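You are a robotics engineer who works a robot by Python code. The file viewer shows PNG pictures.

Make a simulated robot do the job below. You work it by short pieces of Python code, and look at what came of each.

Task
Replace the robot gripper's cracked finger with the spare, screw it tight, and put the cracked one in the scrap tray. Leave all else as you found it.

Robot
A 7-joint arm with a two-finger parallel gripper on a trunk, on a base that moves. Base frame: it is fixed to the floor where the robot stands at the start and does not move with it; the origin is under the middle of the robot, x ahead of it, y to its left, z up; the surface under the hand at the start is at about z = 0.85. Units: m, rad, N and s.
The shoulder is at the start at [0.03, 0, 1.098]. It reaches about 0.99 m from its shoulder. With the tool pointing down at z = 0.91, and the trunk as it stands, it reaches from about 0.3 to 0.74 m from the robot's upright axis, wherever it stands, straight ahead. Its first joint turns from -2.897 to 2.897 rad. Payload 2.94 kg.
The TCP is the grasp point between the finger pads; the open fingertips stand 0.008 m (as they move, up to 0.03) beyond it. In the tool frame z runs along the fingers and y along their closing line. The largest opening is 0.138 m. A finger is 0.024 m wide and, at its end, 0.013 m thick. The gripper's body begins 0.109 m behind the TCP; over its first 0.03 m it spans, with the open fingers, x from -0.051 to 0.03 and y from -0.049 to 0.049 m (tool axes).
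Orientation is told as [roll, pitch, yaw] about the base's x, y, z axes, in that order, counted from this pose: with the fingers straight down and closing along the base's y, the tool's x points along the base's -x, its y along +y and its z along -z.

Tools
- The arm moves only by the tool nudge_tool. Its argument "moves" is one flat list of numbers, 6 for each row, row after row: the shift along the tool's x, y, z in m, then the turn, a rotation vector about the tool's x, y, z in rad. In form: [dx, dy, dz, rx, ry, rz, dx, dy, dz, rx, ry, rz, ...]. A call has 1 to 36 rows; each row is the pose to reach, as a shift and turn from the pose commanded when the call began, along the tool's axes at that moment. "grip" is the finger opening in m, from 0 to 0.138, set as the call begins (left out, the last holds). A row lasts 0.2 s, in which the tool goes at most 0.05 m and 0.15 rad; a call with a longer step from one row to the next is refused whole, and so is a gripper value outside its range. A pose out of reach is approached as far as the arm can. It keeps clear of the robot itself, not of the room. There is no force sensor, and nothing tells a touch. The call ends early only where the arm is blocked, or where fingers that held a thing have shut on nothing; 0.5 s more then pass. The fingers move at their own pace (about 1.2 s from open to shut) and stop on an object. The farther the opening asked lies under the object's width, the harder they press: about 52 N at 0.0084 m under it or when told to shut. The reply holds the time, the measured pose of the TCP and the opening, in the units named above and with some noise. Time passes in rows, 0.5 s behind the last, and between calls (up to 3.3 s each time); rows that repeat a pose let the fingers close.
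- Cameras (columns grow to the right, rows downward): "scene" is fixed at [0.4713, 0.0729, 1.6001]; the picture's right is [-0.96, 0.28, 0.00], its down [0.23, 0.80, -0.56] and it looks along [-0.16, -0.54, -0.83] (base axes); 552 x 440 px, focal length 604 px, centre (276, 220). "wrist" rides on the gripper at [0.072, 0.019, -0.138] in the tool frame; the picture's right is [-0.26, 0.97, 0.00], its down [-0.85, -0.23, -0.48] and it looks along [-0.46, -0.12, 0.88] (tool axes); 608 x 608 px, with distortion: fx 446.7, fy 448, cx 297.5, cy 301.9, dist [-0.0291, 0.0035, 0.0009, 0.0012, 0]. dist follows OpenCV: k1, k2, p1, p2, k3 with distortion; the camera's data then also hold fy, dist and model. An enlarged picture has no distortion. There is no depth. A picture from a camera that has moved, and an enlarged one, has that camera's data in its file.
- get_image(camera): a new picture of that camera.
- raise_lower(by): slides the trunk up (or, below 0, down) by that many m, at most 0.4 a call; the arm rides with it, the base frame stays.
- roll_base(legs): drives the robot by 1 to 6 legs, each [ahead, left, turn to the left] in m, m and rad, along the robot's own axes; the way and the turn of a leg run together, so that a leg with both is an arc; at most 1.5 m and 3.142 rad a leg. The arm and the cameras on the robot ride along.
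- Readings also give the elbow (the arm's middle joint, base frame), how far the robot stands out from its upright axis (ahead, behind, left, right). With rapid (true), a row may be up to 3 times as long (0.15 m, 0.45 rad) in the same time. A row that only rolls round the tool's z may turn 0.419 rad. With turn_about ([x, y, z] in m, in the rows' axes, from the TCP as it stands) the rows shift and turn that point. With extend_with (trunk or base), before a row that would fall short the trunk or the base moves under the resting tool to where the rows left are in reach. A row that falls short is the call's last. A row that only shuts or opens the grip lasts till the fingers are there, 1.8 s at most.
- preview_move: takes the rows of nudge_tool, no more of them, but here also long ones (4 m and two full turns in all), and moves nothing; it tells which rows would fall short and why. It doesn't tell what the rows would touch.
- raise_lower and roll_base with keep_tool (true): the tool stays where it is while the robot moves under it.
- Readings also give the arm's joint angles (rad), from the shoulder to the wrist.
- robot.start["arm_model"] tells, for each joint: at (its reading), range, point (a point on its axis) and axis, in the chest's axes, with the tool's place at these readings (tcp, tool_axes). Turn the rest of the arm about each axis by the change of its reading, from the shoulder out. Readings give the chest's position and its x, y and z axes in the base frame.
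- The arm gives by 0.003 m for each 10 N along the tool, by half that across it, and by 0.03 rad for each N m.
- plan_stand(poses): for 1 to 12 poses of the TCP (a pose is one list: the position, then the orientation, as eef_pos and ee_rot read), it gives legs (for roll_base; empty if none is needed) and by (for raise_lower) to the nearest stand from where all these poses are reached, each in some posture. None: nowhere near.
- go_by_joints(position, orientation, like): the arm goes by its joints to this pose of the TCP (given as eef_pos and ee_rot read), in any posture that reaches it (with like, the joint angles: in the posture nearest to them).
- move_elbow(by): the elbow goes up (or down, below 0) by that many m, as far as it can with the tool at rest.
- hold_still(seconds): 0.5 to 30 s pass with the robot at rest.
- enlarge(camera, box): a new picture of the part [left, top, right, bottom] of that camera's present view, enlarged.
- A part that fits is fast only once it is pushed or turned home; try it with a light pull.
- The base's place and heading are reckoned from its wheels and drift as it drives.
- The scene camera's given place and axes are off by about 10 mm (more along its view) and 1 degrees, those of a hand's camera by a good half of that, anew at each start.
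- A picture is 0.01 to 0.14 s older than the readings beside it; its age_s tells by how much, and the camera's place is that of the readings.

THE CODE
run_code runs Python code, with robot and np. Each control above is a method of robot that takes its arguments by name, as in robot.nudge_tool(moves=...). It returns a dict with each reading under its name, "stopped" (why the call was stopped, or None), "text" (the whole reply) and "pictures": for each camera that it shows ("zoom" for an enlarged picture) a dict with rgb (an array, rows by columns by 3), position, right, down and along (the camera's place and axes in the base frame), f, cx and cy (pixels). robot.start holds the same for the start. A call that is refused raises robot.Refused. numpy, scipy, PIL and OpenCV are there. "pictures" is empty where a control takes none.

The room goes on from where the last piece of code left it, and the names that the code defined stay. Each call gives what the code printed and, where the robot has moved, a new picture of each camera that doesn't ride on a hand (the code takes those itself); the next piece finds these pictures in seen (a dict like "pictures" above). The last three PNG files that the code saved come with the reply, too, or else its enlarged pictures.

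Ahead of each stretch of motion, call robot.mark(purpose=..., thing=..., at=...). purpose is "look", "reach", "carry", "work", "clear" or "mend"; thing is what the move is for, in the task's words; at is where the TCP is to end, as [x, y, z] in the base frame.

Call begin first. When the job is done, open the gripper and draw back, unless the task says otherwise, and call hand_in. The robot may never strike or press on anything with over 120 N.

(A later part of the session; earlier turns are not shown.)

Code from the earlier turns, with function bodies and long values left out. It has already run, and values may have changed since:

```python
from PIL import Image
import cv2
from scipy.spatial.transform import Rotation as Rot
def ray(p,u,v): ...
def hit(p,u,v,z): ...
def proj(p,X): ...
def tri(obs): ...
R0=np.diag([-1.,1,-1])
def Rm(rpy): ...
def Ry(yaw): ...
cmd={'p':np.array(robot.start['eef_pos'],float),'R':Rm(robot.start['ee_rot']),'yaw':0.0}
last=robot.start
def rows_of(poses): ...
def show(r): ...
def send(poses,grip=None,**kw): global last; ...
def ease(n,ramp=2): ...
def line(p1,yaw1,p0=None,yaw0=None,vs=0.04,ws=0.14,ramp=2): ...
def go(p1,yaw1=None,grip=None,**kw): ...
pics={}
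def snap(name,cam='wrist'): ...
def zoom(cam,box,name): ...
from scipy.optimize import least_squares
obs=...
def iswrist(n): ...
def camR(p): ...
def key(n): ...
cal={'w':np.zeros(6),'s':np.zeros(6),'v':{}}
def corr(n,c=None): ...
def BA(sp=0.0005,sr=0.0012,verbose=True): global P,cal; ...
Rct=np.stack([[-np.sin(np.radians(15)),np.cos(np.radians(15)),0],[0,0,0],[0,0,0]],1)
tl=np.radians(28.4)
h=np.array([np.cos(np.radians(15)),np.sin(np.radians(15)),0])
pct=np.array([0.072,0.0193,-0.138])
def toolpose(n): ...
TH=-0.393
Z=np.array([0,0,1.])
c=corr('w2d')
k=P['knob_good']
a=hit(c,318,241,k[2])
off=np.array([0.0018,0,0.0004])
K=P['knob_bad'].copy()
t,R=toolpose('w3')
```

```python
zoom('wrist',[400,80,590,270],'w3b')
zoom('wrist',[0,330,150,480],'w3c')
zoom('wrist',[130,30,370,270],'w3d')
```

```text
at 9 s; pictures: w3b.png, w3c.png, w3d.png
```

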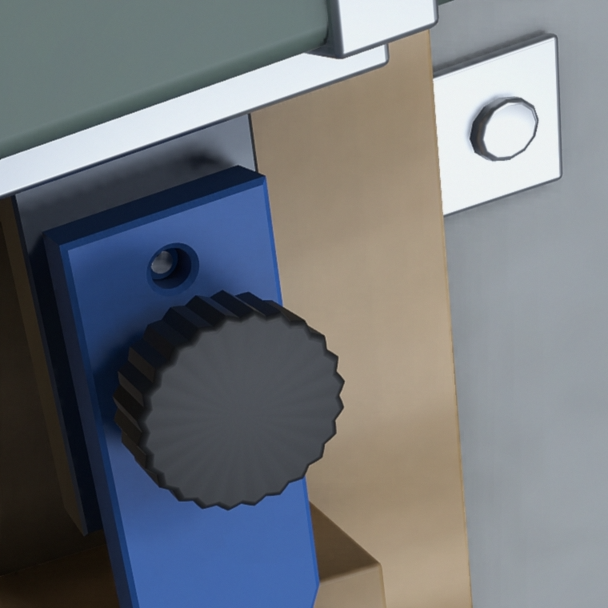

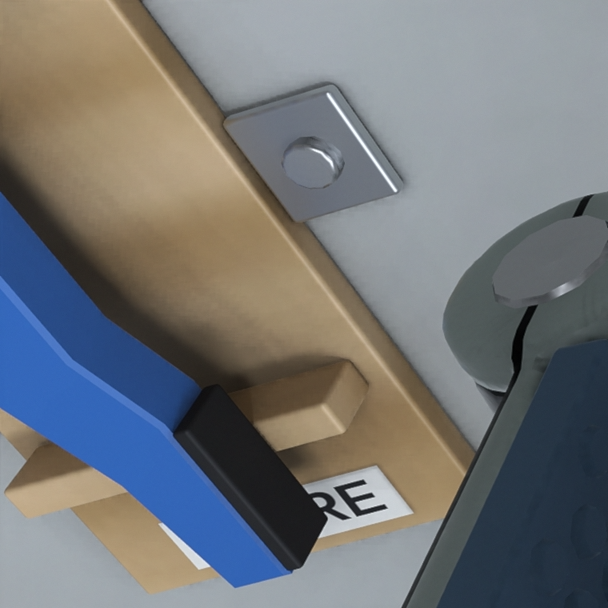

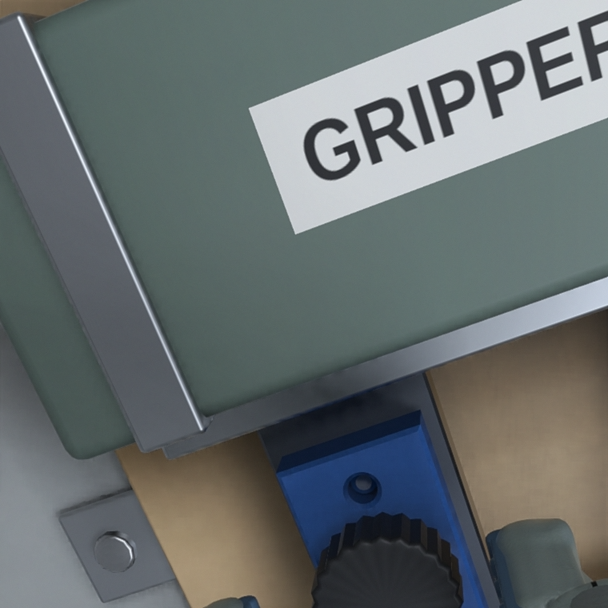

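```python
def add(n,*o): obs.setdefault(n,[]).extend(o)
add('knob_bad',('w3a',295,354.5));add('hole_bad_r',('w3a',259.5,187));add('crack_tip',('w3a',437,579),('s3a',500,307));add('hole_bad_f',('s3a',349.5,308))
add('knob_good',('w3b',242,411));add('hole_good_r',('w3b',173,266));add('tab1',('w3b',511,130));add('tab2',('w3d',112,551))
add('lab1',('w3d',248,108));add('lab2',('w3d',295,234));add('lab4',('w3',427,54));add('bc1',('w3',268,403));add('bc2',('w3',553,327))
add('tip_good_o',('w3',478,394));add('tip_bad_o',('w3',361,421));add('strap2',('w3d',205,429));add('strap3',('w3d',22,15))
add('tab3',('w3c',309,164),('w1b',408,300))
BA()
t,R=toolpose('w3');X=hit(corr('w3a',{**cal,'v':{}}),295,354.5,P['knob_bad'][2]);print('knob in tool',R.T@(X-t))
def intool(n,u,v,z=None,y=None,x=None):
    t,R=toolpose(n);o,d=ray(corr(n,{**cal,'v':{}}),u,v);o=R.T@(o-t);d=R.T@d
    i,val=(2,z) if z is not None else ((1,y) if y is not None else (0,x))
    return o+d*(val-o[i])/d[i]
print(intool('w3a',106,342,z=0.029),intool('w3a',173,516,z=0.029),intool('w3a',437,252,z=0.029))
for uv in [(588,471),(565,520),(541,566)]:print(hit(corr('w1b'),*uv,0.882))
```

```text
cost 45.355282611798415 111 w [ 0.0056 -0.0037 -0.0016 -0.0023  0.0015  0.0028] [0.0005 0.0024 0.0042 0.0014 0.0015 0.0025] s [-0.0026 -0.0038  0.0002  0.006   0.0146  0.0091]
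(np.float64(0.0706), np.float64(-0.4085), np.float64(1.2512)) [ 0.0001 -0.0001  0.0001 -0.0002 -0.0005 -0.0006]
(np.float64(0.3609), np.float64(-0.2653), np.float64(1.218)) [-0.0002  0.0003  0.0005  0.      0.0002 -0.0004]
(np.float64(0.5419), np.float64(-0.216), np.float64(1.1692)) [-0.0002 -0.0002 -0.0004  0.0002 -0.0003 -0.0001]
(np.float64(0.5564), np.float64(-0.3235), np.float64(1.1043)) [ 0.0002 -0.0001 -0.0001  0.0001  0.      0.0011]
knob_bad [ 0.4999 -0.2723  0.9264] [0.4003 0.3931 4.8793] []
knob_good [ 0.4676 -0.3501  0.9264] [0.3787 0.3994 4.8761] []
hole_bad_f [ 0.4858 -0.2667  0.9059] [0.398  0.3916 4.8952] []
hole_bad_r [ 0.514  -0.2782  0.9064] [0.4297 0.4189 4.9034] []
hole_good_f [ 0.4536 -0.3442  0.9059] [0.3798 0.4031 4.8916] [('zw0', [-2.1, -0.4])]
hole_good_r [ 0.4815 -0.3559  0.9056] [0.4265 0.4635 4.9191] []
crack_tip [ 0.4533 -0.2572  0.9067] [0.3882 0.3781 4.8875] []
crack_j [ 0.4461 -0.2521  0.9068] [0.3933 0.3816 4.8912] []
crack_e [ 0.4362 -0.2545  0.9068] [0.3928 0.3777 4.8901] []
lab1 [ 0.5702 -0.3088  0.9223] [0.5461 0.5251 4.9089] []
lab2 [ 0.5535 -0.3021  0.9221] [0.5043 0.4874 4.8982] []
lab3 [ 0.5434 -0.3737  0.9221] [0.5798 0.6193 4.9034] []
lab4 [ 0.5268 -0.3665  0.9223] [0.4996 0.527  4.8979] []
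tab1 [ 0.4442 -0.4163  0.8543] [0.4985 0.5481 4.9406] []
tab2 [ 0.5304 -0.2092  0.8541] [0.5433 0.5378 4.968 ] [('w3d', [3.7, 0.8])]
bc1 [ 0.4058 -0.1708  0.8559] [0.6797 0.6625 5.0043] []
bc2 [ 0.3297 -0.3547  0.856 ] [0.715  0.5828 4.9698] []
tip_bad_o [ 0.3879 -0.2346  0.9055] [0.4539 0.4309 4.9003] [('zs1', [-0.5, 3.2]), ('w3', [2.4, 1.3])]
tip_bad_i [ 0.3835 -0.2454  0.9053] [0.448  0.4206 4.9005] []
tip_good_o [ 0.3622 -0.2971  0.9058] [0.4447 0.4146 4.8861] []
strap2 [ 0.5421 -0.2699  0.9225] [0.499  0.485  4.9006] []
strap3 [ 0.5992 -0.2934  0.9224] [0.6436 0.5793 4.9151] []
plate1 [ 0.4827 -0.3922  0.8995] [0.6291 0.7815 5.0778] []
bar1 [ 0.4573 -0.2249  0.8941] [0.4536 0.4385 4.9222] []
tab3 [ 0.5159 -0.0874  0.854 ] [0.7927 0.9772 4.979 ] []
knob in tool [-0.0015 -0.0011  0.04  ]
[ 0.0103 -0.0198  0.029 ] [-0.0135 -0.0196  0.029 ] [0.011  0.0192 0.029 ]
[ 0.5668 -0.053   0.882 ]
[ 0.5809 -0.0584  0.882 ]
[ 0.5944 -0.0644  0.882 ]
at 9 s; pictures: none, as the robot has not moved
```

```python
off=np.array([0.002,-0.0008,0.0005]);K=P['knob_bad'].copy()
def grip(g): return send([(cmd['p'].copy(),cmd['R'])],g)
def tp(n):
    t,R=toolpose(n);print(n,'tool',t,Rot.from_matrix(R@R0.T).as_euler('xyz'),'off mm',(t-pics[n]['cmd'][0])*1000,'roterr',Rot.from_matrix(R@pics[n]['cmd'][1].T).as_rotvec())
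go(np.array([K[0],K[1],0.942])-off,vs=0.01,ramp=1)
grip(0.016)
zoom('wrist',[200,190,370,360],'w4a');tp('w4a')
zoom('scene',[120,280,220,360],'s4a')
```

```text
t 10.8 pos [0.5001, -0.2724, 0.942] rot [-0.001, -0.001, 2.685] gap 0.0384 q [-0.159, 0.899, -1.108, 1.552, 0.84, 1.229, 2.501] stopped None
  err mm [ 2.1592 -0.9189  0.5   ] rot err [0.0013 0.0005 0.0018]
t 11.9 pos [0.5001, -0.2725, 0.942] rot [-0.001, -0.001, 2.685] gap 0.0259 q [-0.159, 0.899, -1.108, 1.552, 0.841, 1.229, 2.503] stopped None
  err mm [ 2.1592 -1.0189  0.5   ] rot err [0.0013 0.0005 0.0018]
w4a tool [ 0.4998 -0.2707  0.9408] [-0.0028 -0.0009  2.682 ] off mm [ 1.8562  0.8205 -0.6814] roterr [ 0.0029 -0.0005 -0.0012]
at 12 s; pictures: scene, w4a.png, s4a.png
```

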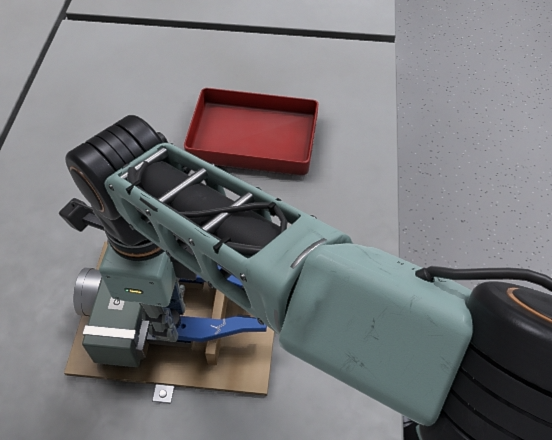

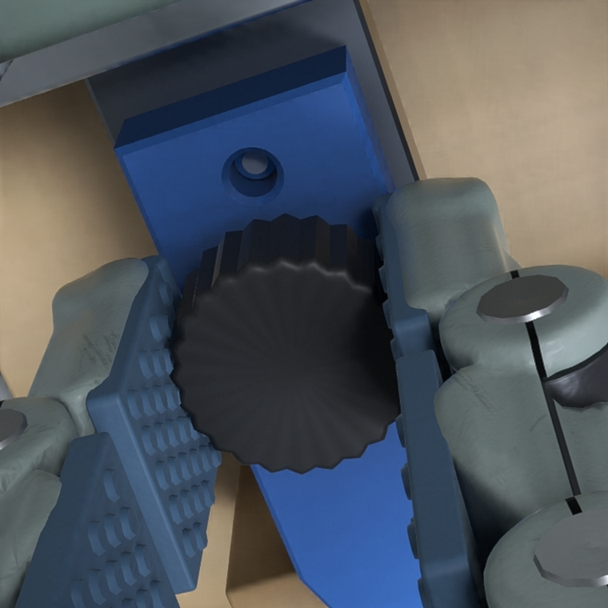

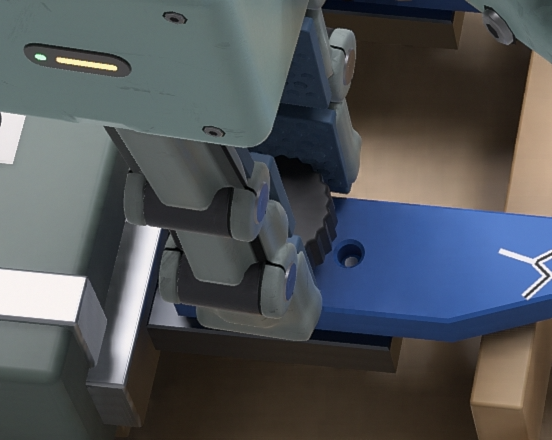

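```python
def roll(dyaw,dz=0.0,grip=None,ws=0.38,ramp=2,pre=False):
    global last
    for n in range(1,37):
        s=ease(n,ramp)
        if np.diff(np.r_[0,s]).max()*abs(dyaw)<=ws:break
    mv=[]
    for t in s: mv+=[0.,0.,float(-dz*t),0.,0.,float(-dyaw*t)]
    if pre: print(robot.preview_move(moves=mv)['text']);return
    a=dict(moves=mv)
    if grip is not None:a['grip']=grip
    r=robot.nudge_tool(**a);last=r
    cmd['p']=cmd['p']+cmd['R']@np.array([0,0,-dz]);cmd['R']=cmd['R']@Rot.from_rotvec([0,0,-dyaw]).as_matrix();cmd['yaw']+=dyaw
    show(r);print('  err mm',(np.array(r['eef_pos'])-cmd['p'])*1000,'rot err',Rot.from_matrix(Rm(r['ee_rot'])@cmd['R'].T).as_rotvec())
    if r['stopped']:print(r['text'])
    return r
print(intool('w4a',291,365,z=0.0156))
roll(5.5,0.001,pre=True)
robot.mark(purpose='work',thing="unscrew the thumb screw of the cracked finger",at=[K[0],K[1],0.943])
try: roll(5.5,0.001)
except robot.Refused as e:
    print(e);roll(5.5)
print(last['text'])
snap('w5');tp('w5');zoom('wrist',[200,190,370,360],'w5a');zoom('scene',[120,280,220,360],'s5a')
```

```text
[-0.0003 -0.0005  0.0156]
every row is in reach
t 15.7 pos [0.5002, -0.2712, 0.9422] rot [-0.002, -0.002, 1.904] gap 0.0259 q [0.585, 0.595, 0.084, 1.555, -0.054, 0.991, -2.389] stopped None
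  err mm [ 2.2592  0.2811 -0.3   ] rot err [ 0.0025 -0.0012  0.004 ]
clock: 15.7
eef_pos: [0.5002, -0.2712, 0.9422]
ee_rot: [-0.002, -0.002, 1.904]
finger_gap: 0.0259
joint angles: [0.585, 0.595, 0.084, 1.555, -0.054, 0.991, -2.389]
elbow: [0.2235, -0.1271, 1.3784]
joints allow a turn about the tool's z of: [6.109, -1.222]
trunk travel left (down, up): [-0.318, 0.136]
robot x, y, heading: [-0.0016, -0.0015, -0.003]
stands out: [0.554, 0.283, 0.283, 0.369]
chest position: [0.0009, 0.0008, 1.0989]
chest axes: [[1.0, 0.0, -0.0005], [0.0, 1.0, 0.0001], [0.0005, -0.0001, 1.0]]
w5 tool [ 0.4993 -0.2727  0.9424] [-0.0034  0.0003  1.9011] off mm [ 1.3256 -1.2345 -0.0532] roterr [ 0.0008 -0.0034  0.0011]
at 16 s; pictures: scene, w5.png, w5a.png, s5a.png
```

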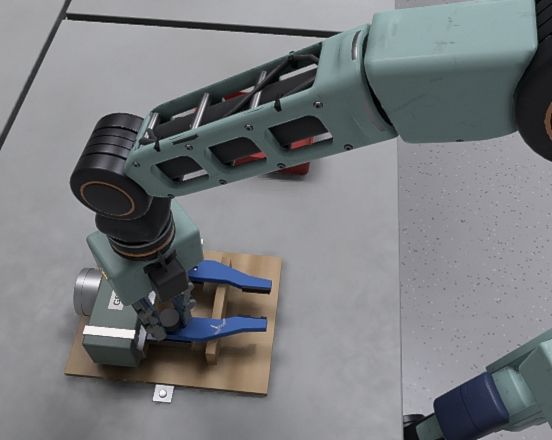

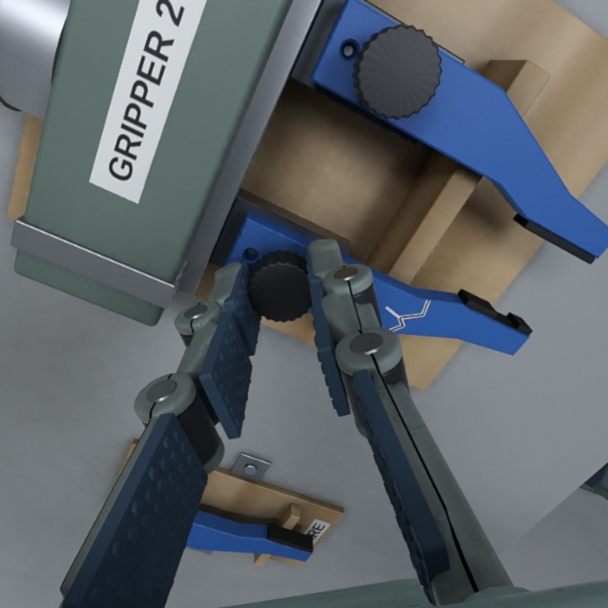

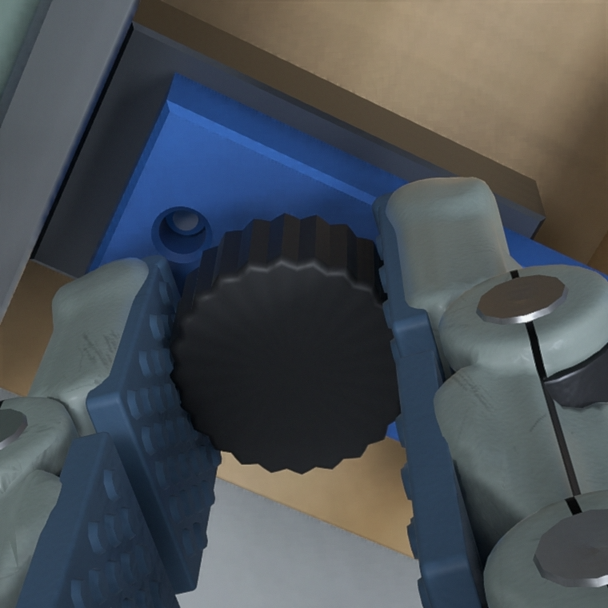

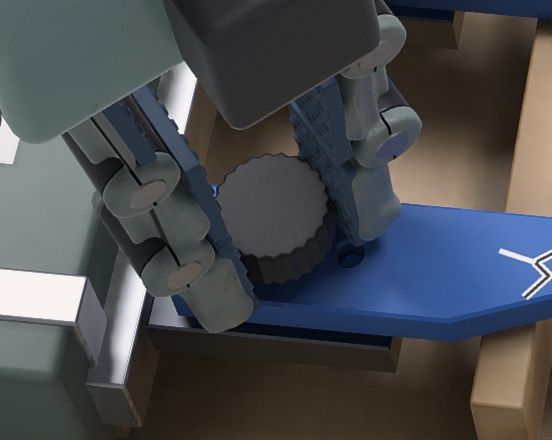

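```python
zoom('wrist',[170,420,360,590],'w5b')
zoom('scene',[140,295,232,368],'s5b')
def side(names,box,sc,out):
    ims=[np.array(Image.fromarray(pics[n]['rgb']).crop(box).resize(((box[2]-box[0])*sc,(box[3]-box[1])*sc),Image.BICUBIC)) for n in names]
    im=np.hstack(ims).astype(float);im=255*(im/255)**0.6
    Image.fromarray(im.astype(np.uint8)).save(out)
side(['zs0','s5b'],(90,60,290,250),3,'cmp.png')
def shift(a,b,box,m=40):
    A=cv2.GaussianBlur(pics[a]['rgb'].astype(np.float32),(0,0),1);B=cv2.GaussianBlur(pics[b]['rgb'].astype(np.float32),(0,0),1)
    T=A[box[1]:box[3],box[0]:box[2]];S=B[box[1]-m:box[3]+m,box[0]-m:box[2]+m]
    r=cv2.matchTemplate(S,T,cv2.TM_CCOEFF_NORMED);_,mx,_,l=cv2.minMaxLoc(r);return l[0]-m,l[1]-m,mx
print(shift('zs0','s5b',(145,170,215,228)))
```

```text
(0, -2, 0.9667577743530273)
at 16 s; pictures: w5b.png, s5b.png, cmp.png
```

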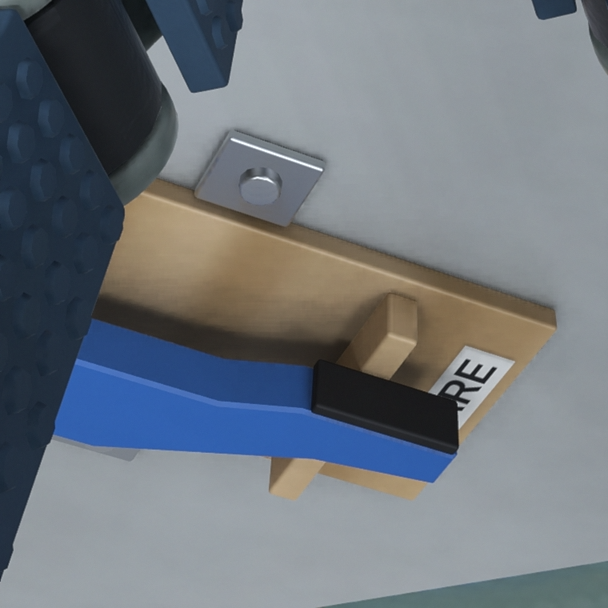

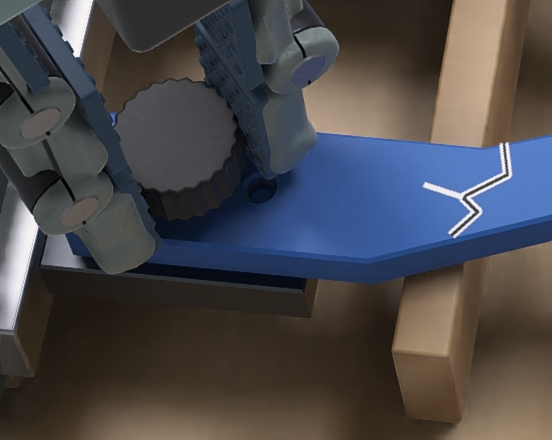

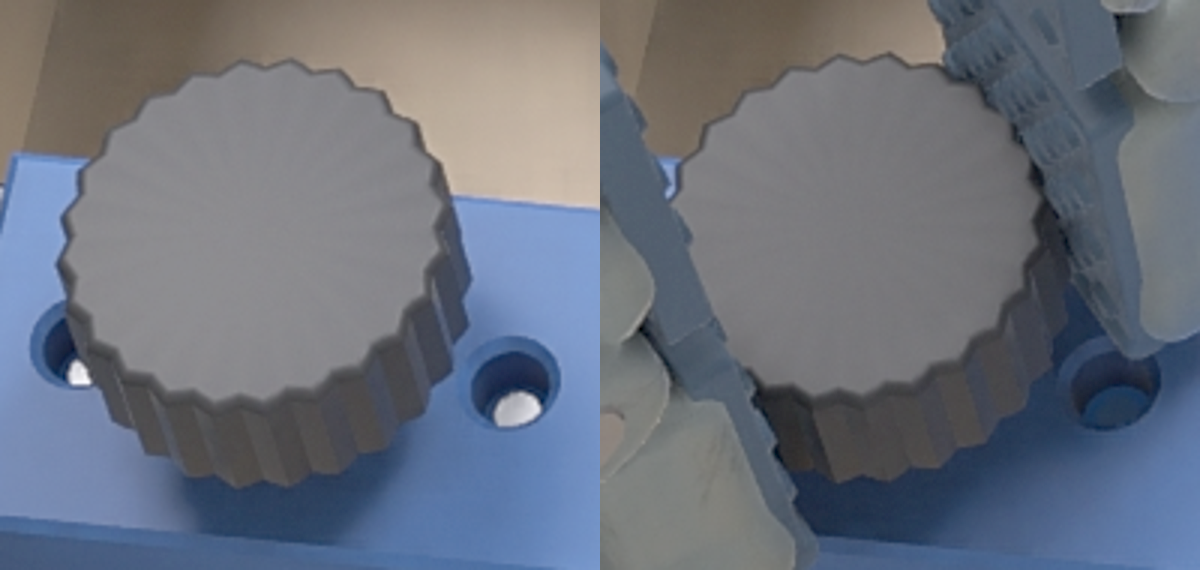

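```python
def knobrise(name):
    zoom('scene',[140,295,232,368],name);print('knob shift',shift('zs0',name,(205,100,255,190),30),'finger shift',shift('zs0',name,(410,140,520,240),20))
roll(2*np.pi-5.5,0.0017,ws=0.3,ramp=1)
zoom('wrist',[200,190,370,360],'w6a');tp('w6a');knobrise('s6b')
side(['zs0','s6b'],(90,60,290,250),3,'cmp.png')
print('hole shift',shift('w4a','w6a',(200,60,360,205)),'knob',shift('w4a','w6a',(200,230,370,320)))
for o in [[('w5b',259,189),('w3c',309,164),('w1b',408,300)],[('w5b',433,482),('w3c',234,587)],[('w5b',416,342),('w3c',344,431)],[('w5b',515,360),('w3c',414,512)],[('w5b',217,406),('w3c',68,364)]]:
    print(tri([(corr(a),u,v) for a,u,v in o]))
```

```text
t 16.9 pos [0.4997, -0.2717, 0.9423] rot [-0.001, 0.0, 2.684] gap 0.0259 q [0.794, 0.623, 0.384, 1.552, -0.257, 1.016, -3.023] stopped None
  err mm [ 1.7592 -0.2189 -1.9   ] rot err [ 0.0009 -0.0004  0.0008]
w6a tool [ 0.4989 -0.272   0.9422] [-0.0018  0.0008  2.6798] off mm [ 0.9154 -0.4887 -2.0254] roterr [ 0.0013 -0.0016 -0.0034]
knob shift (30, 8, 0.5254071950912476) finger shift (0, 0, 0.9858293533325195)
hole shift (0, -3, 0.9978000521659851) knob (0, 0, 0.9976769685745239)
(array([ 0.5159, -0.0874,  0.8537]), [0.0003553475189624054, 0.00014632052920237238, 0.00023800865578032322])
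(array([ 0.4704, -0.0154,  0.8763]), [0.0002239022873262152, 0.00022390228732622463])
(array([ 0.4769, -0.051 ,  0.8647]), [0.00026096312842697404, 0.0002609631284270461])
(array([ 0.4504, -0.0294,  0.8531]), [0.00031669562051405754, 0.00031669562051397655])
(array([ 0.5221, -0.0448,  0.8786]), [0.0002058610631583743, 0.0002058610631582787])
at 17 s; pictures: scene, w6a.png, s6b.png, cmp.png
```

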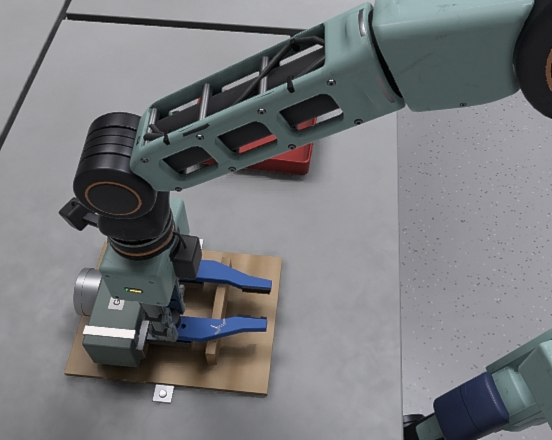

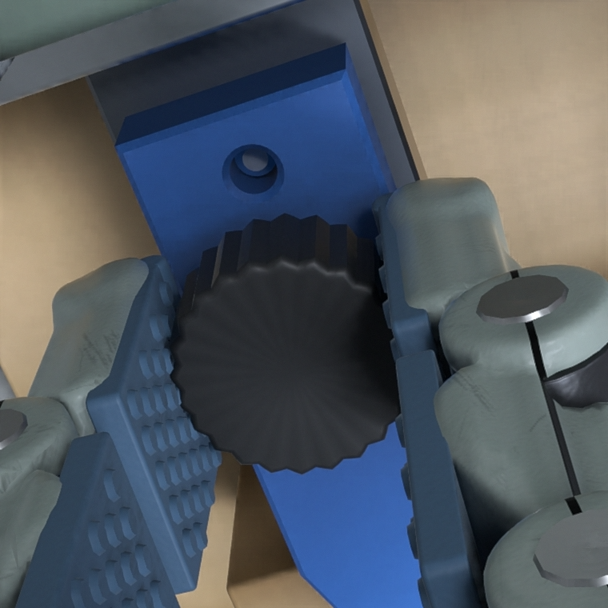

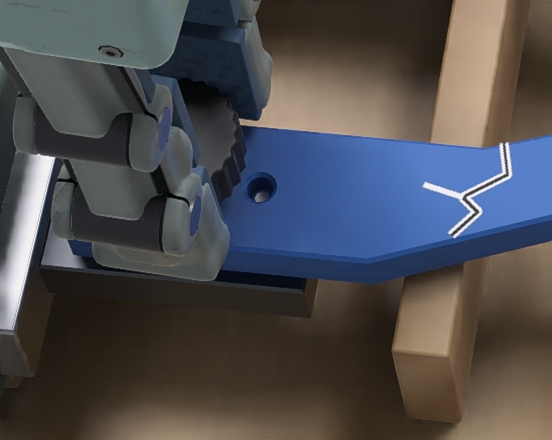

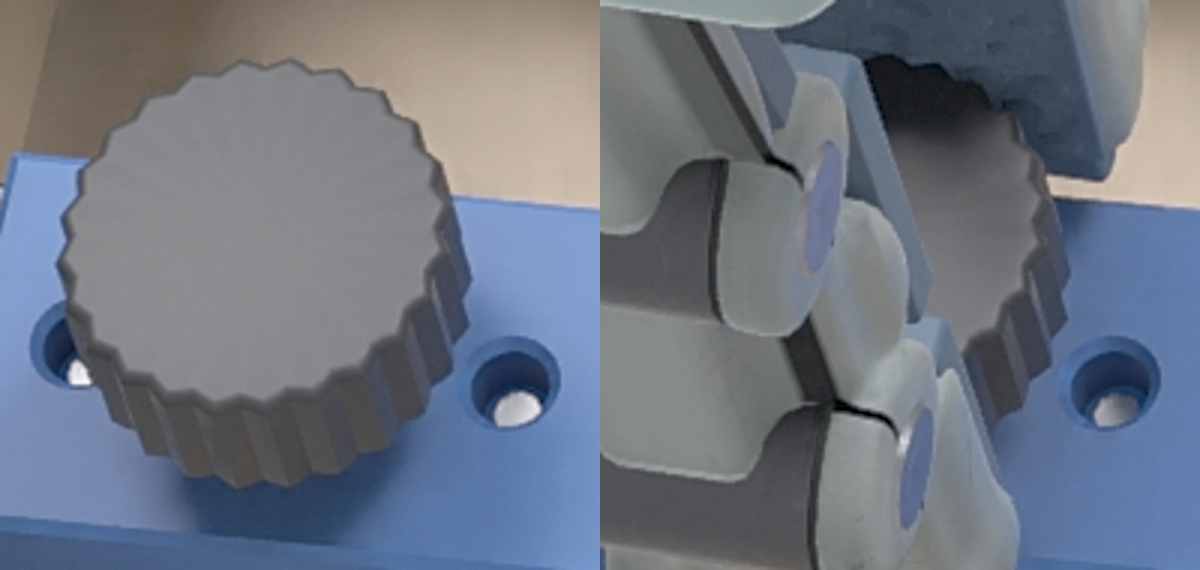

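```python
def roll(dyaw,dz=0.0,grip=None,ws=0.40,ramp=2,wait=0):
    global last
    for n in range(1,37):
        s=ease(n,ramp)
        if np.diff(np.r_[0,s]).max()*abs(dyaw)<=ws:break
    mv=[0.]*6*wait
    for t in s: mv+=[0.,0.,float(-dz*t),0.,0.,float(-dyaw*t)]
    a=dict(moves=mv)
    if grip is not None:a['grip']=grip
    r=robot.nudge_tool(**a);last=r
    cmd['p']=cmd['p']+cmd['R']@np.array([0,0,-dz]);cmd['R']=cmd['R']@Rot.from_rotvec([0,0,-dyaw]).as_matrix();cmd['yaw']+=dyaw
    show(r);print('  err mm',(np.array(r['eef_pos'])-cmd['p'])*1000,'rot err',Rot.from_matrix(Rm(r['ee_rot'])@cmd['R'].T).as_rotvec())
    if r['stopped']:print(r['text']);raise RuntimeError('stopped')
    return r
roll(-2*np.pi,-0.0017,grip=0.036,wait=1)
grip(0.016)
zoom('wrist',[200,190,370,360],'w7a')
print('hole shift',shift('w4a','w7a',(200,60,360,205)),'knob',shift('w4a','w7a',(200,230,370,320)))
roll(2*np.pi,0.0027)
zoom('wrist',[200,190,370,360],'w8a');tp('w8a');knobrise('s8b')
print('hole shift',shift('w4a','w8a',(200,60,360,205)),'knob',shift('w4a','w8a',(200,230,370,320)))
```

```text
t 21.3 pos [0.4996, -0.2717, 0.9426] rot [-0.004, -0.001, 2.679] gap 0.0358 q [-0.079, 0.796, -0.934, 1.55, 0.684, 1.15, 2.602] stopped None
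  err mm [ 1.6592 -0.2189  0.1   ] rot err [ 0.004  -0.0009 -0.0042]
t 22.3 pos [0.4994, -0.2719, 0.9424] rot [-0.004, -0.003, 2.679] gap 0.0259 q [-0.079, 0.796, -0.934, 1.55, 0.684, 1.15, 2.602] stopped None
  err mm [ 1.4592 -0.4189 -0.1   ] rot err [ 0.0049  0.0009 -0.0042]
hole shift (0, -4, 0.9965400695800781) knob (0, -2, 0.9916576147079468)
t 26.3 pos [0.4998, -0.2713, 0.9444] rot [-0.005, 0.0, 2.682] gap 0.0259 q [0.84, 0.635, 0.452, 1.55, -0.304, 1.03, -2.99] stopped None
  err mm [ 1.8592  0.1811 -0.8   ] rot err [ 0.0045 -0.0022 -0.0012]
w8a tool [ 0.4984 -0.2719  0.9437] [-0.0029 -0.0019  2.6791] off mm [ 0.4767 -0.4467 -1.5057] roterr [ 0.0034  0.0004 -0.0041]
knob shift (30, 6, 0.528374969959259) finger shift (0, 0, 0.9855723977088928)
hole shift (1, -6, 0.9943630695343018) knob (0, -1, 0.9915894865989685)
at 26 s; pictures: scene, w7a.png, w8a.png, s8b.png
```

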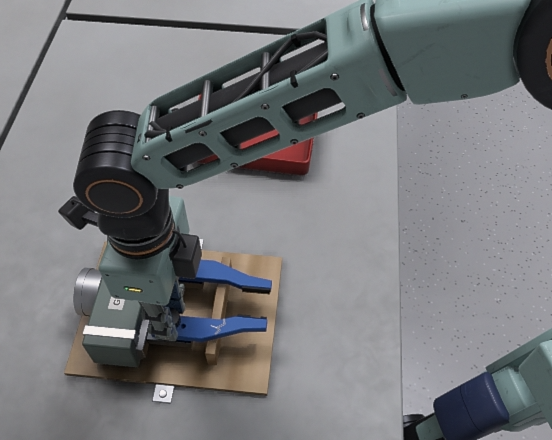

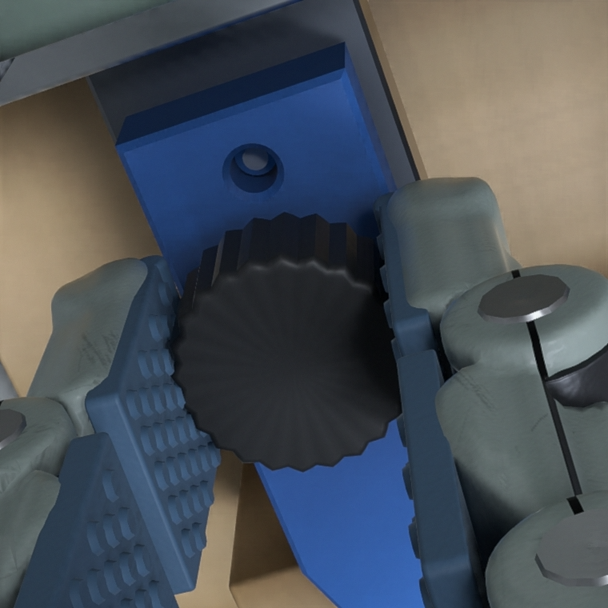

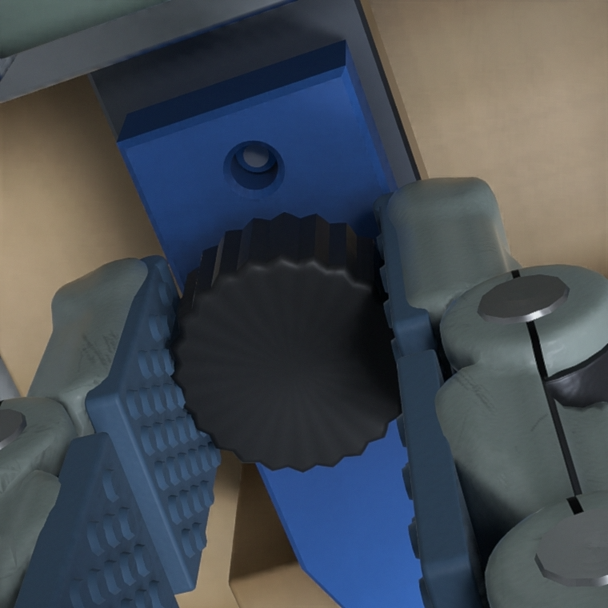

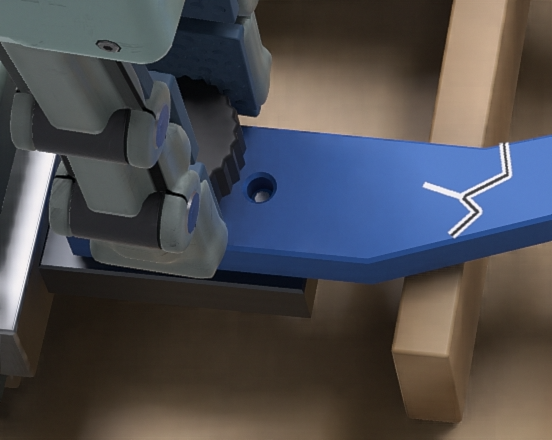

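```python
def unscrew(i):
    robot.mark(purpose='work',thing="unscrew the thumb screw of the cracked finger",at=[K[0],K[1],float(cmd['p'][2]+0.001)])
    roll(-2*np.pi,-0.0017,grip=0.036,wait=1)
    roll(2*np.pi,0.0027,grip=0.016,wait=1)
    zoom('wrist',[200,190,370,360],f'wu{i}');tp(f'wu{i}');knobrise(f'su{i}')
    print('hole shift',shift('w4a',f'wu{i}',(200,60,360,205)),'knob',shift('w4a',f'wu{i}',(200,230,370,320)),'scene knob',shift('s6b',f'su{i}',(215,110,250,170),30))
unscrew(3)
```

```text
t 30.9 pos [0.5, -0.2712, 0.9449] rot [-0.002, 0.002, 2.68] gap 0.0361 q [-0.066, 0.777, -0.906, 1.553, 0.656, 1.134, 2.618] stopped None
  err mm [2.0592 0.2811 1.4   ] rot err [ 0.0009 -0.0027 -0.0032]
t 35.7 pos [0.5, -0.2714, 0.9448] rot [0.0, -0.002, 2.683] gap 0.0262 q [0.853, 0.637, 0.475, 1.55, -0.323, 1.033, -2.974] stopped None
  err mm [ 2.0592  0.0811 -1.4   ] rot err [ 0.0009  0.0018 -0.0002]
wu3 tool [ 0.4996 -0.272   0.9448] [-0.0013  0.0003  2.6798] off mm [ 1.6161 -0.5139 -1.3944] roterr [ 0.0011 -0.0008 -0.0034]
knob shift (30, 6, 0.5312202572822571) finger shift (0, 0, 0.9865363240242004)
hole shift (1, -6, 0.9931774139404297) knob (0, 2, 0.987187922000885) scene knob (-1, -3, 0.8625950813293457)
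at 36 s; pictures: scene, wu3.png, su3.png
```

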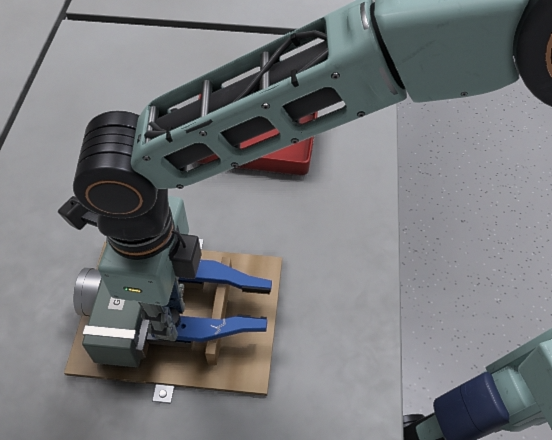

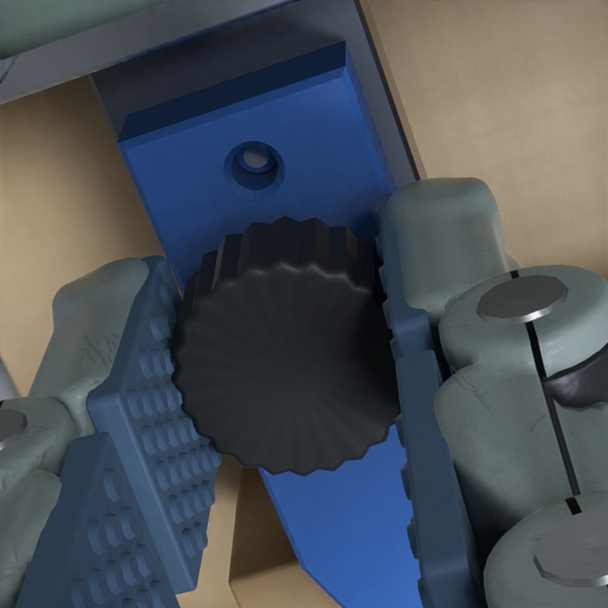

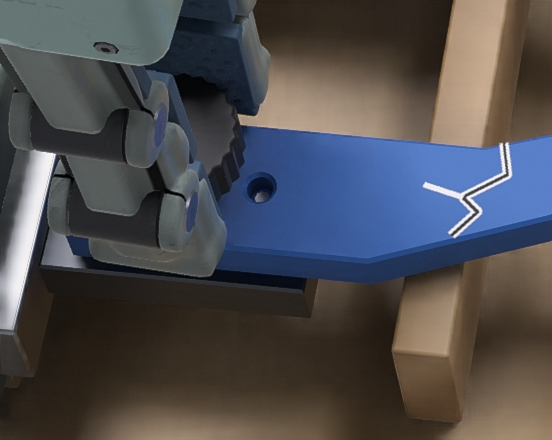

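```python
pull=0.0017
def unscrew(i,newpull=0.003):
    global pull
    robot.mark(purpose='work',thing="unscrew the thumb screw of the cracked finger",at=[K[0],K[1],float(cmd['p'][2]+0.001)])
    roll(-2*np.pi,-pull,grip=0.036,wait=1)
    roll(2*np.pi,0.001+newpull,grip=0.016,wait=1);pull=newpull
    zoom('wrist',[200,190,370,360],f'wu{i}');tp(f'wu{i}');knobrise(f'su{i}')
    print('hole shift',shift('w4a',f'wu{i}',(200,60,360,205)),'knob',shift('w4a',f'wu{i}',(200,230,370,320)),'scene knob',shift('s6b',f'su{i}',(215,110,250,170),30))
unscrew(4)
```

```text
t 40.2 pos [0.5003, -0.2712, 0.9446] rot [0.001, 0.005, 2.683] gap 0.0358 q [-0.056, 0.77, -0.887, 1.553, 0.642, 1.126, 2.627] stopped None
  err mm [2.3592 0.2811 0.1   ] rot err [-0.0031 -0.004  -0.0002]
t 45.4 pos [0.4998, -0.2727, 0.9488] rot [0.002, -0.001, 2.683] gap 0.026 q [0.878, 0.642, 0.511, 1.543, -0.344, 1.049, -2.96] stopped None
  err mm [ 1.8592 -1.2189  0.3   ] rot err [-0.0014  0.0018 -0.0002]
wu4 tool [ 0.4989 -0.2746  0.9492] [-0.0014 -0.0016  2.679 ] off mm [ 0.9309 -3.1469  0.7406] roterr [ 0.0019  0.0008 -0.0042]
knob shift (1, -1, 0.5837566256523132) finger shift (-1, -1, 0.9686914682388306)
hole shift (0, -20, 0.974975049495697) knob (1, 5, 0.9691682457923889) scene knob (-2, -15, 0.6147168278694153)
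at 45 s; pictures: scene, wu4.png, su4.png
```

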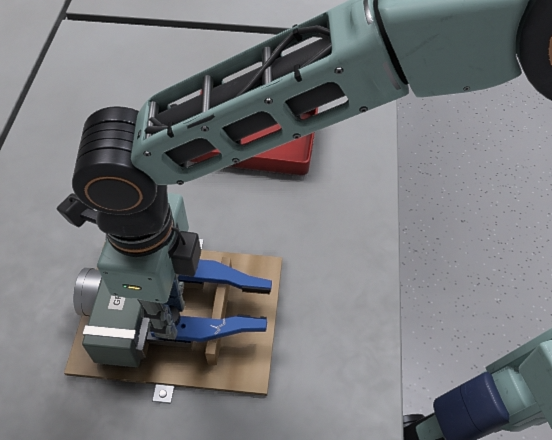

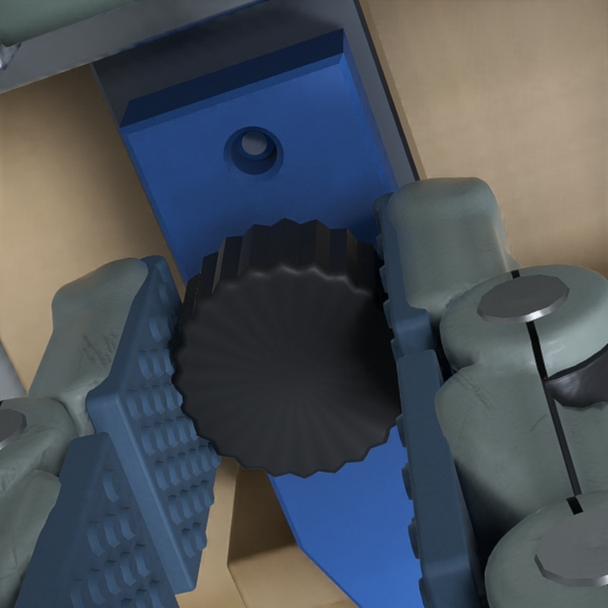

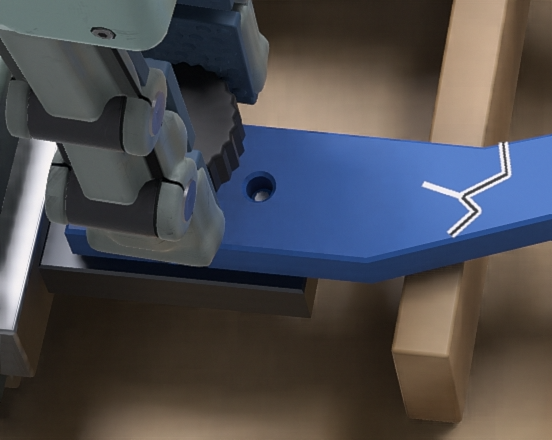

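```python
robot.mark(purpose='carry',thing="thumb screw, to the spare finger's screw hole",at=[0.583,-0.057,0.917])
go(cmd['p']+np.array([-0.0001,0.0002,0.034]),vs=0.009,ramp=2)
snap('w9');tp('w9');zoom('wrist',[200,150,370,320],'w9a');zoom('wrist',[200,190,370,360],'w9b');zoom('scene',[130,275,222,348],'s9a');zoom('scene',[140,295,232,368],'s9b')
print(shift('zs0','s9b',(410,140,520,240),20))
Image.fromarray(pics['w9a']['rgb']).save('w9a.png')
```

```text
t 47.5 pos [0.5004, -0.2706, 0.9824] rot [0.002, -0.001, 2.683] gap 0.026 q [0.885, 0.602, 0.527, 1.506, -0.321, 1.122, -2.976] stopped None
  err mm [ 2.5592  0.6811 -0.1   ] rot err [-0.0014  0.0018 -0.0002]
w9 tool [ 0.4997 -0.2711  0.9819] [ 0.     -0.0031  2.6798] off mm [ 1.8168  0.2269 -0.577 ] roterr [ 0.0014  0.0028 -0.0034]
(0, -1, 0.9731737971305847)
at 48 s; pictures: scene, s9a.png, s9b.png, w9a.png
```

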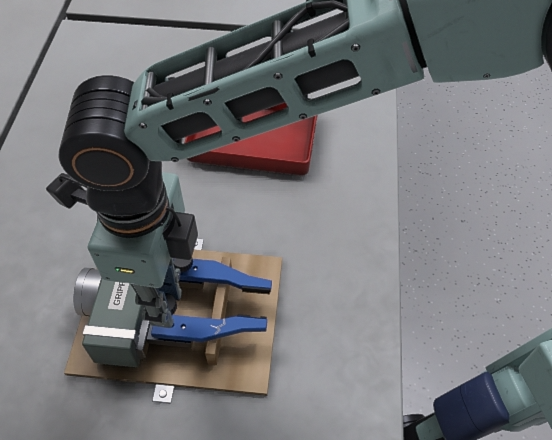

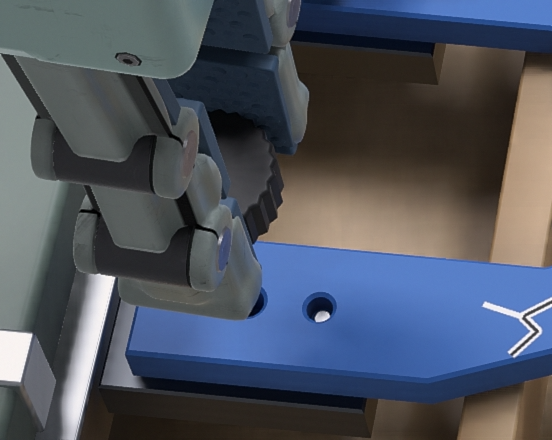

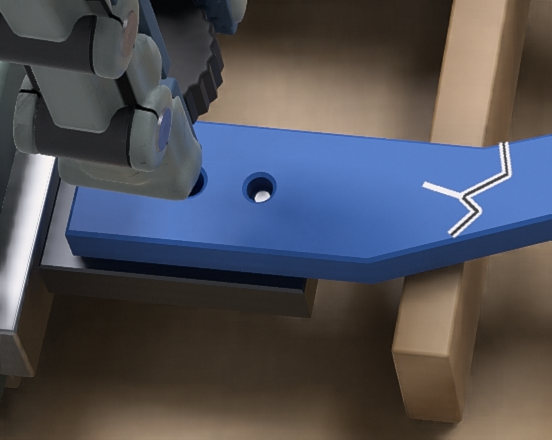

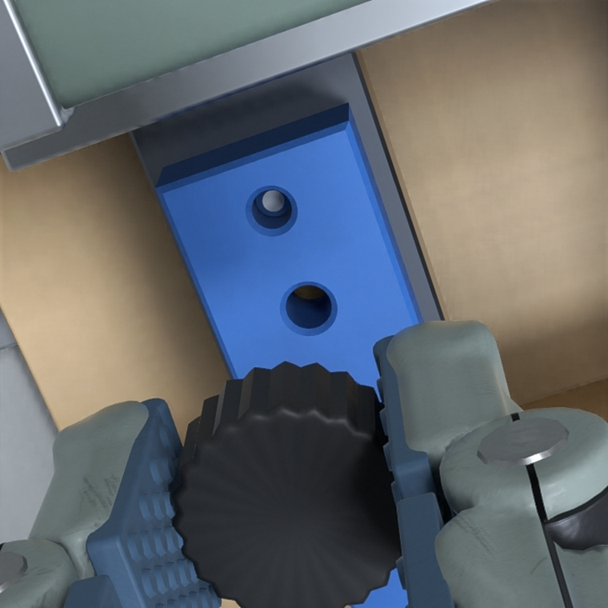

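```python
zoom('wrist',[235,175,335,275],'w9c')
H=hit(corr('w1b'),565,520,0.879);print(H)
go(np.array([H[0],H[1],0.879+0.0765])-np.array([0.002,0,0]))
snap('w10');tp('w10');zoom('wrist',[200,150,370,320],'w10a');zoom('wrist',[235,175,335,275],'w10c')
```

```text
[ 0.5828 -0.0566  0.879 ]
t 49.6 pos [0.5812, -0.0566, 0.9559] rot [0.002, -0.001, 2.683] gap 0.026 q [0.464, 0.67, 0.543, 1.482, -0.37, 1.094, -2.529] stopped None
  err mm [0.3632 0.0421 0.4   ] rot err [-0.0014  0.0018 -0.0002]
w10 tool [ 0.5817 -0.0577  0.9554] [-0.0015 -0.0011  2.6798] off mm [ 0.8545 -1.0487 -0.0899] roterr [ 0.0018  0.0004 -0.0034]
at 50 s; pictures: scene, w10.png, w10a.png, w10c.png
```

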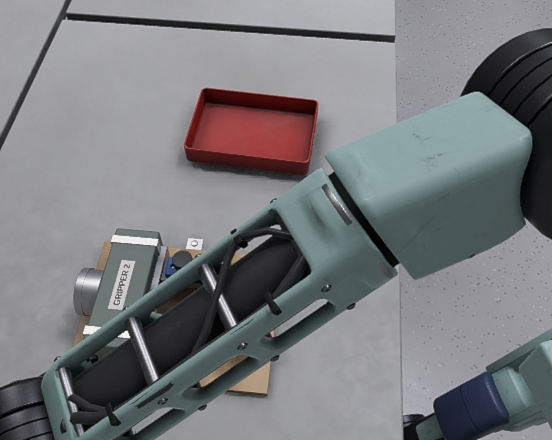

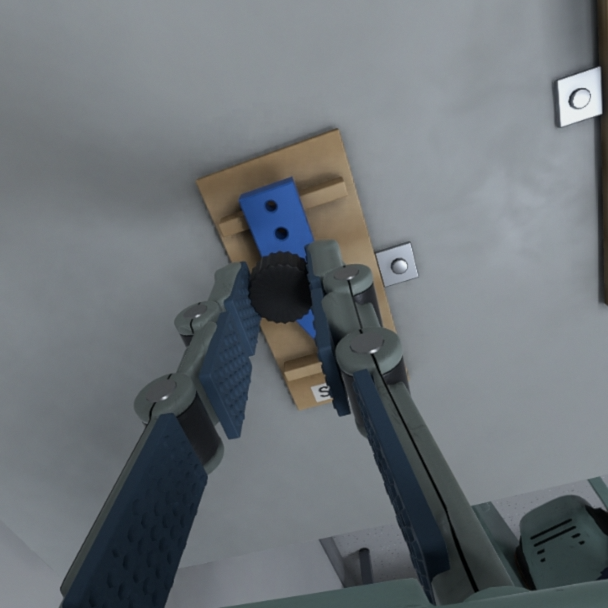

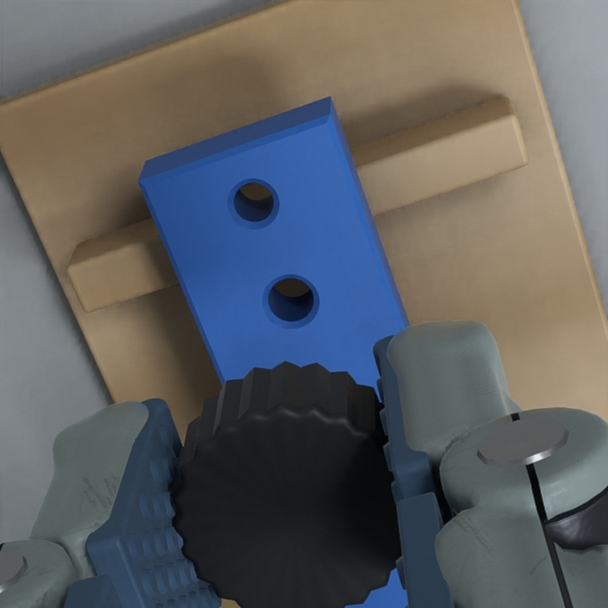

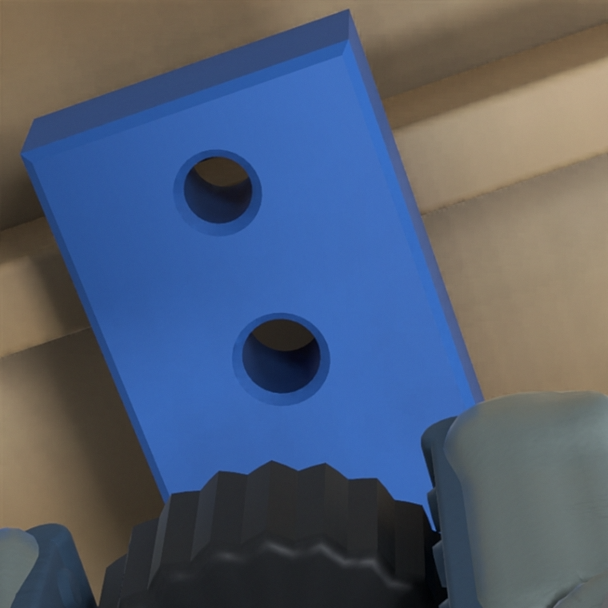

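View /workdir/runs/start0/w9c.png

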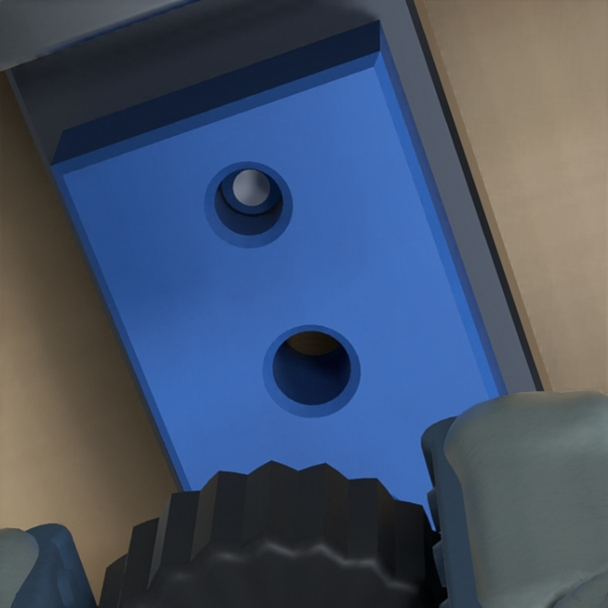

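```python
from scipy.ndimage import map_coordinates
def fitcircle(n,u,v,r,band=4,ar=None,ch=None,sign=0):
    im=pics[n]['rgb'].astype(float);im=im.mean(2) if ch is None else im[...,ch]
    im=cv2.GaussianBlur(im,(0,0),1.0)
    A=np.radians(np.arange(0,360,4) if ar is None else np.arange(*ar,3))
    for it in range(3):
        pts=[]
        for a in A:
            rr=np.arange(r-band,r+band,0.25);val=map_coordinates(im,[v+rr*np.sin(a),u+rr*np.cos(a)],order=1);g=np.gradient(val)
            g=np.abs(g) if sign==0 else g*sign
            k=g.argmax();pts.append([u+rr[k]*np.cos(a),v+rr[k]*np.sin(a)])
        pts=np.array(pts);s=least_squares(lambda x:np.hypot(pts[:,0]-x[0],(pts[:,1]-x[1])/x[3])-x[2],[u,v,r,0.97],loss='soft_l1',f_scale=0.5)
        u,v,r,e=s.x;r=r*(1+e)/2
    return s.x
for n,c in [('w9c',(311.5,371,47)),('w9c',(248.5,205,43.5)),('w10c',(281,359,47)),('w10c',(217.5,193,43.5))]:
    x=fitcircle(n,*c,band=3,ch=2,sign=1);print(n,x,intool(n,x[0],x[1],z=0.0762))
print('knob',intool('w9b',292,370,z=0.0145),intool('w9b',292,370,z=0.0156),shift('w4a','w9b',(200,230,370,320)))
print('rear hole in w4a',intool('w4a',253,176,z=0.0357),'wu4',intool('wu4',253,156,z=0.0428))
for n,a,b in [('w9c',(65,175),(375,66)),('w10c',(35,163),(344,54))]:
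    print(np.linalg.norm(intool(n,*a,z=0.0762)-intool(n,*b,z=0.0762)))
print(tri([(corr('w10c'),281,359),(corr('w1b'),565,520)]),tri([(corr('w10c'),217.5,193),(corr('w1b'),541,566)]))
print('thick',[ (dz,proj(corr('w10c'),hit(corr('w10c'),349,41,0.878)-Z*dz)) for dz in (0.01,0.012,0.014)])
```

```text
w9c [311.1216 370.9454  49.1507   0.9487] [0.0001 0.0003 0.0762]
w9c [247.869  204.4645  44.5706   0.9727] [ 0.015  -0.0007  0.0762]
w10c [280.6463 358.9469  49.083    0.9493] [ 0.0017 -0.0018  0.0762]
w10c [217.1157 192.4342  44.3905   0.9767] [ 0.0166 -0.0029  0.0762]
knob [-0.0004 -0.0003  0.0145] [-0.0009 -0.0005  0.0156] (1, 6, 0.4697800874710083)
rear hole in w4a [ 0.0146 -0.0013  0.0357] wu4 [ 0.0145 -0.0017  0.0428]
0.02638280582651455
0.026287921002944387
(array([ 0.5836, -0.0562,  0.8779]), [0.00017693314541753798, 0.00017693314541753074]) (array([ 0.5975, -0.0619,  0.8776]), [6.059651156152465e-05, 6.059651156140344e-05])
thick [(0.01, array([[350.0572,  11.4775]])), (0.012, array([[350.2588,   5.8507]])), (0.014, array([[350.4571,   0.3115]]))]
at 50 s; pictures: none, as the robot has not moved
```

```python
go(cmd['p']+cmd['R']@np.array([0.0021,-0.0015,0.019]),vs=0.009,ramp=1)
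zoom('wrist',[235,175,335,275],'w11c');tp('w11c')
def toolproj(n,X):
    t,R=toolpose(n);return proj(corr(n,{**cal,'v':{}}),t+R@np.array(X))[0]
e=toolproj('w11c',[0.0144,-0.0014,0.0572]);print('expected rear hole',e)
x=fitcircle('w11c',e[0],e[1],47.5,band=6,ch=2,sign=1);print(x,intool('w11c',x[0],x[1],z=0.0572))
```

```text
t 50.7 pos [0.585, -0.0565, 0.9366] rot [0.002, -0.001, 2.683] gap 0.026 q [0.457, 0.7, 0.532, 1.491, -0.384, 1.058, -2.519] stopped None
  err mm [ 1.6162 -0.2737  0.1   ] rot err [-0.0014  0.0018 -0.0002]
w11c tool [ 0.5833 -0.0577  0.9363] [-0.0003 -0.0026  2.6784] off mm [-0.0752 -1.4377 -0.206 ] roterr [ 0.0014  0.0022 -0.0048]
expected rear hole [231.5887 289.2686]
[229.0641 287.0831  47.9611   0.9566] [ 0.0146 -0.0015  0.0572]
at 51 s; pictures: scene, w11c.png
```

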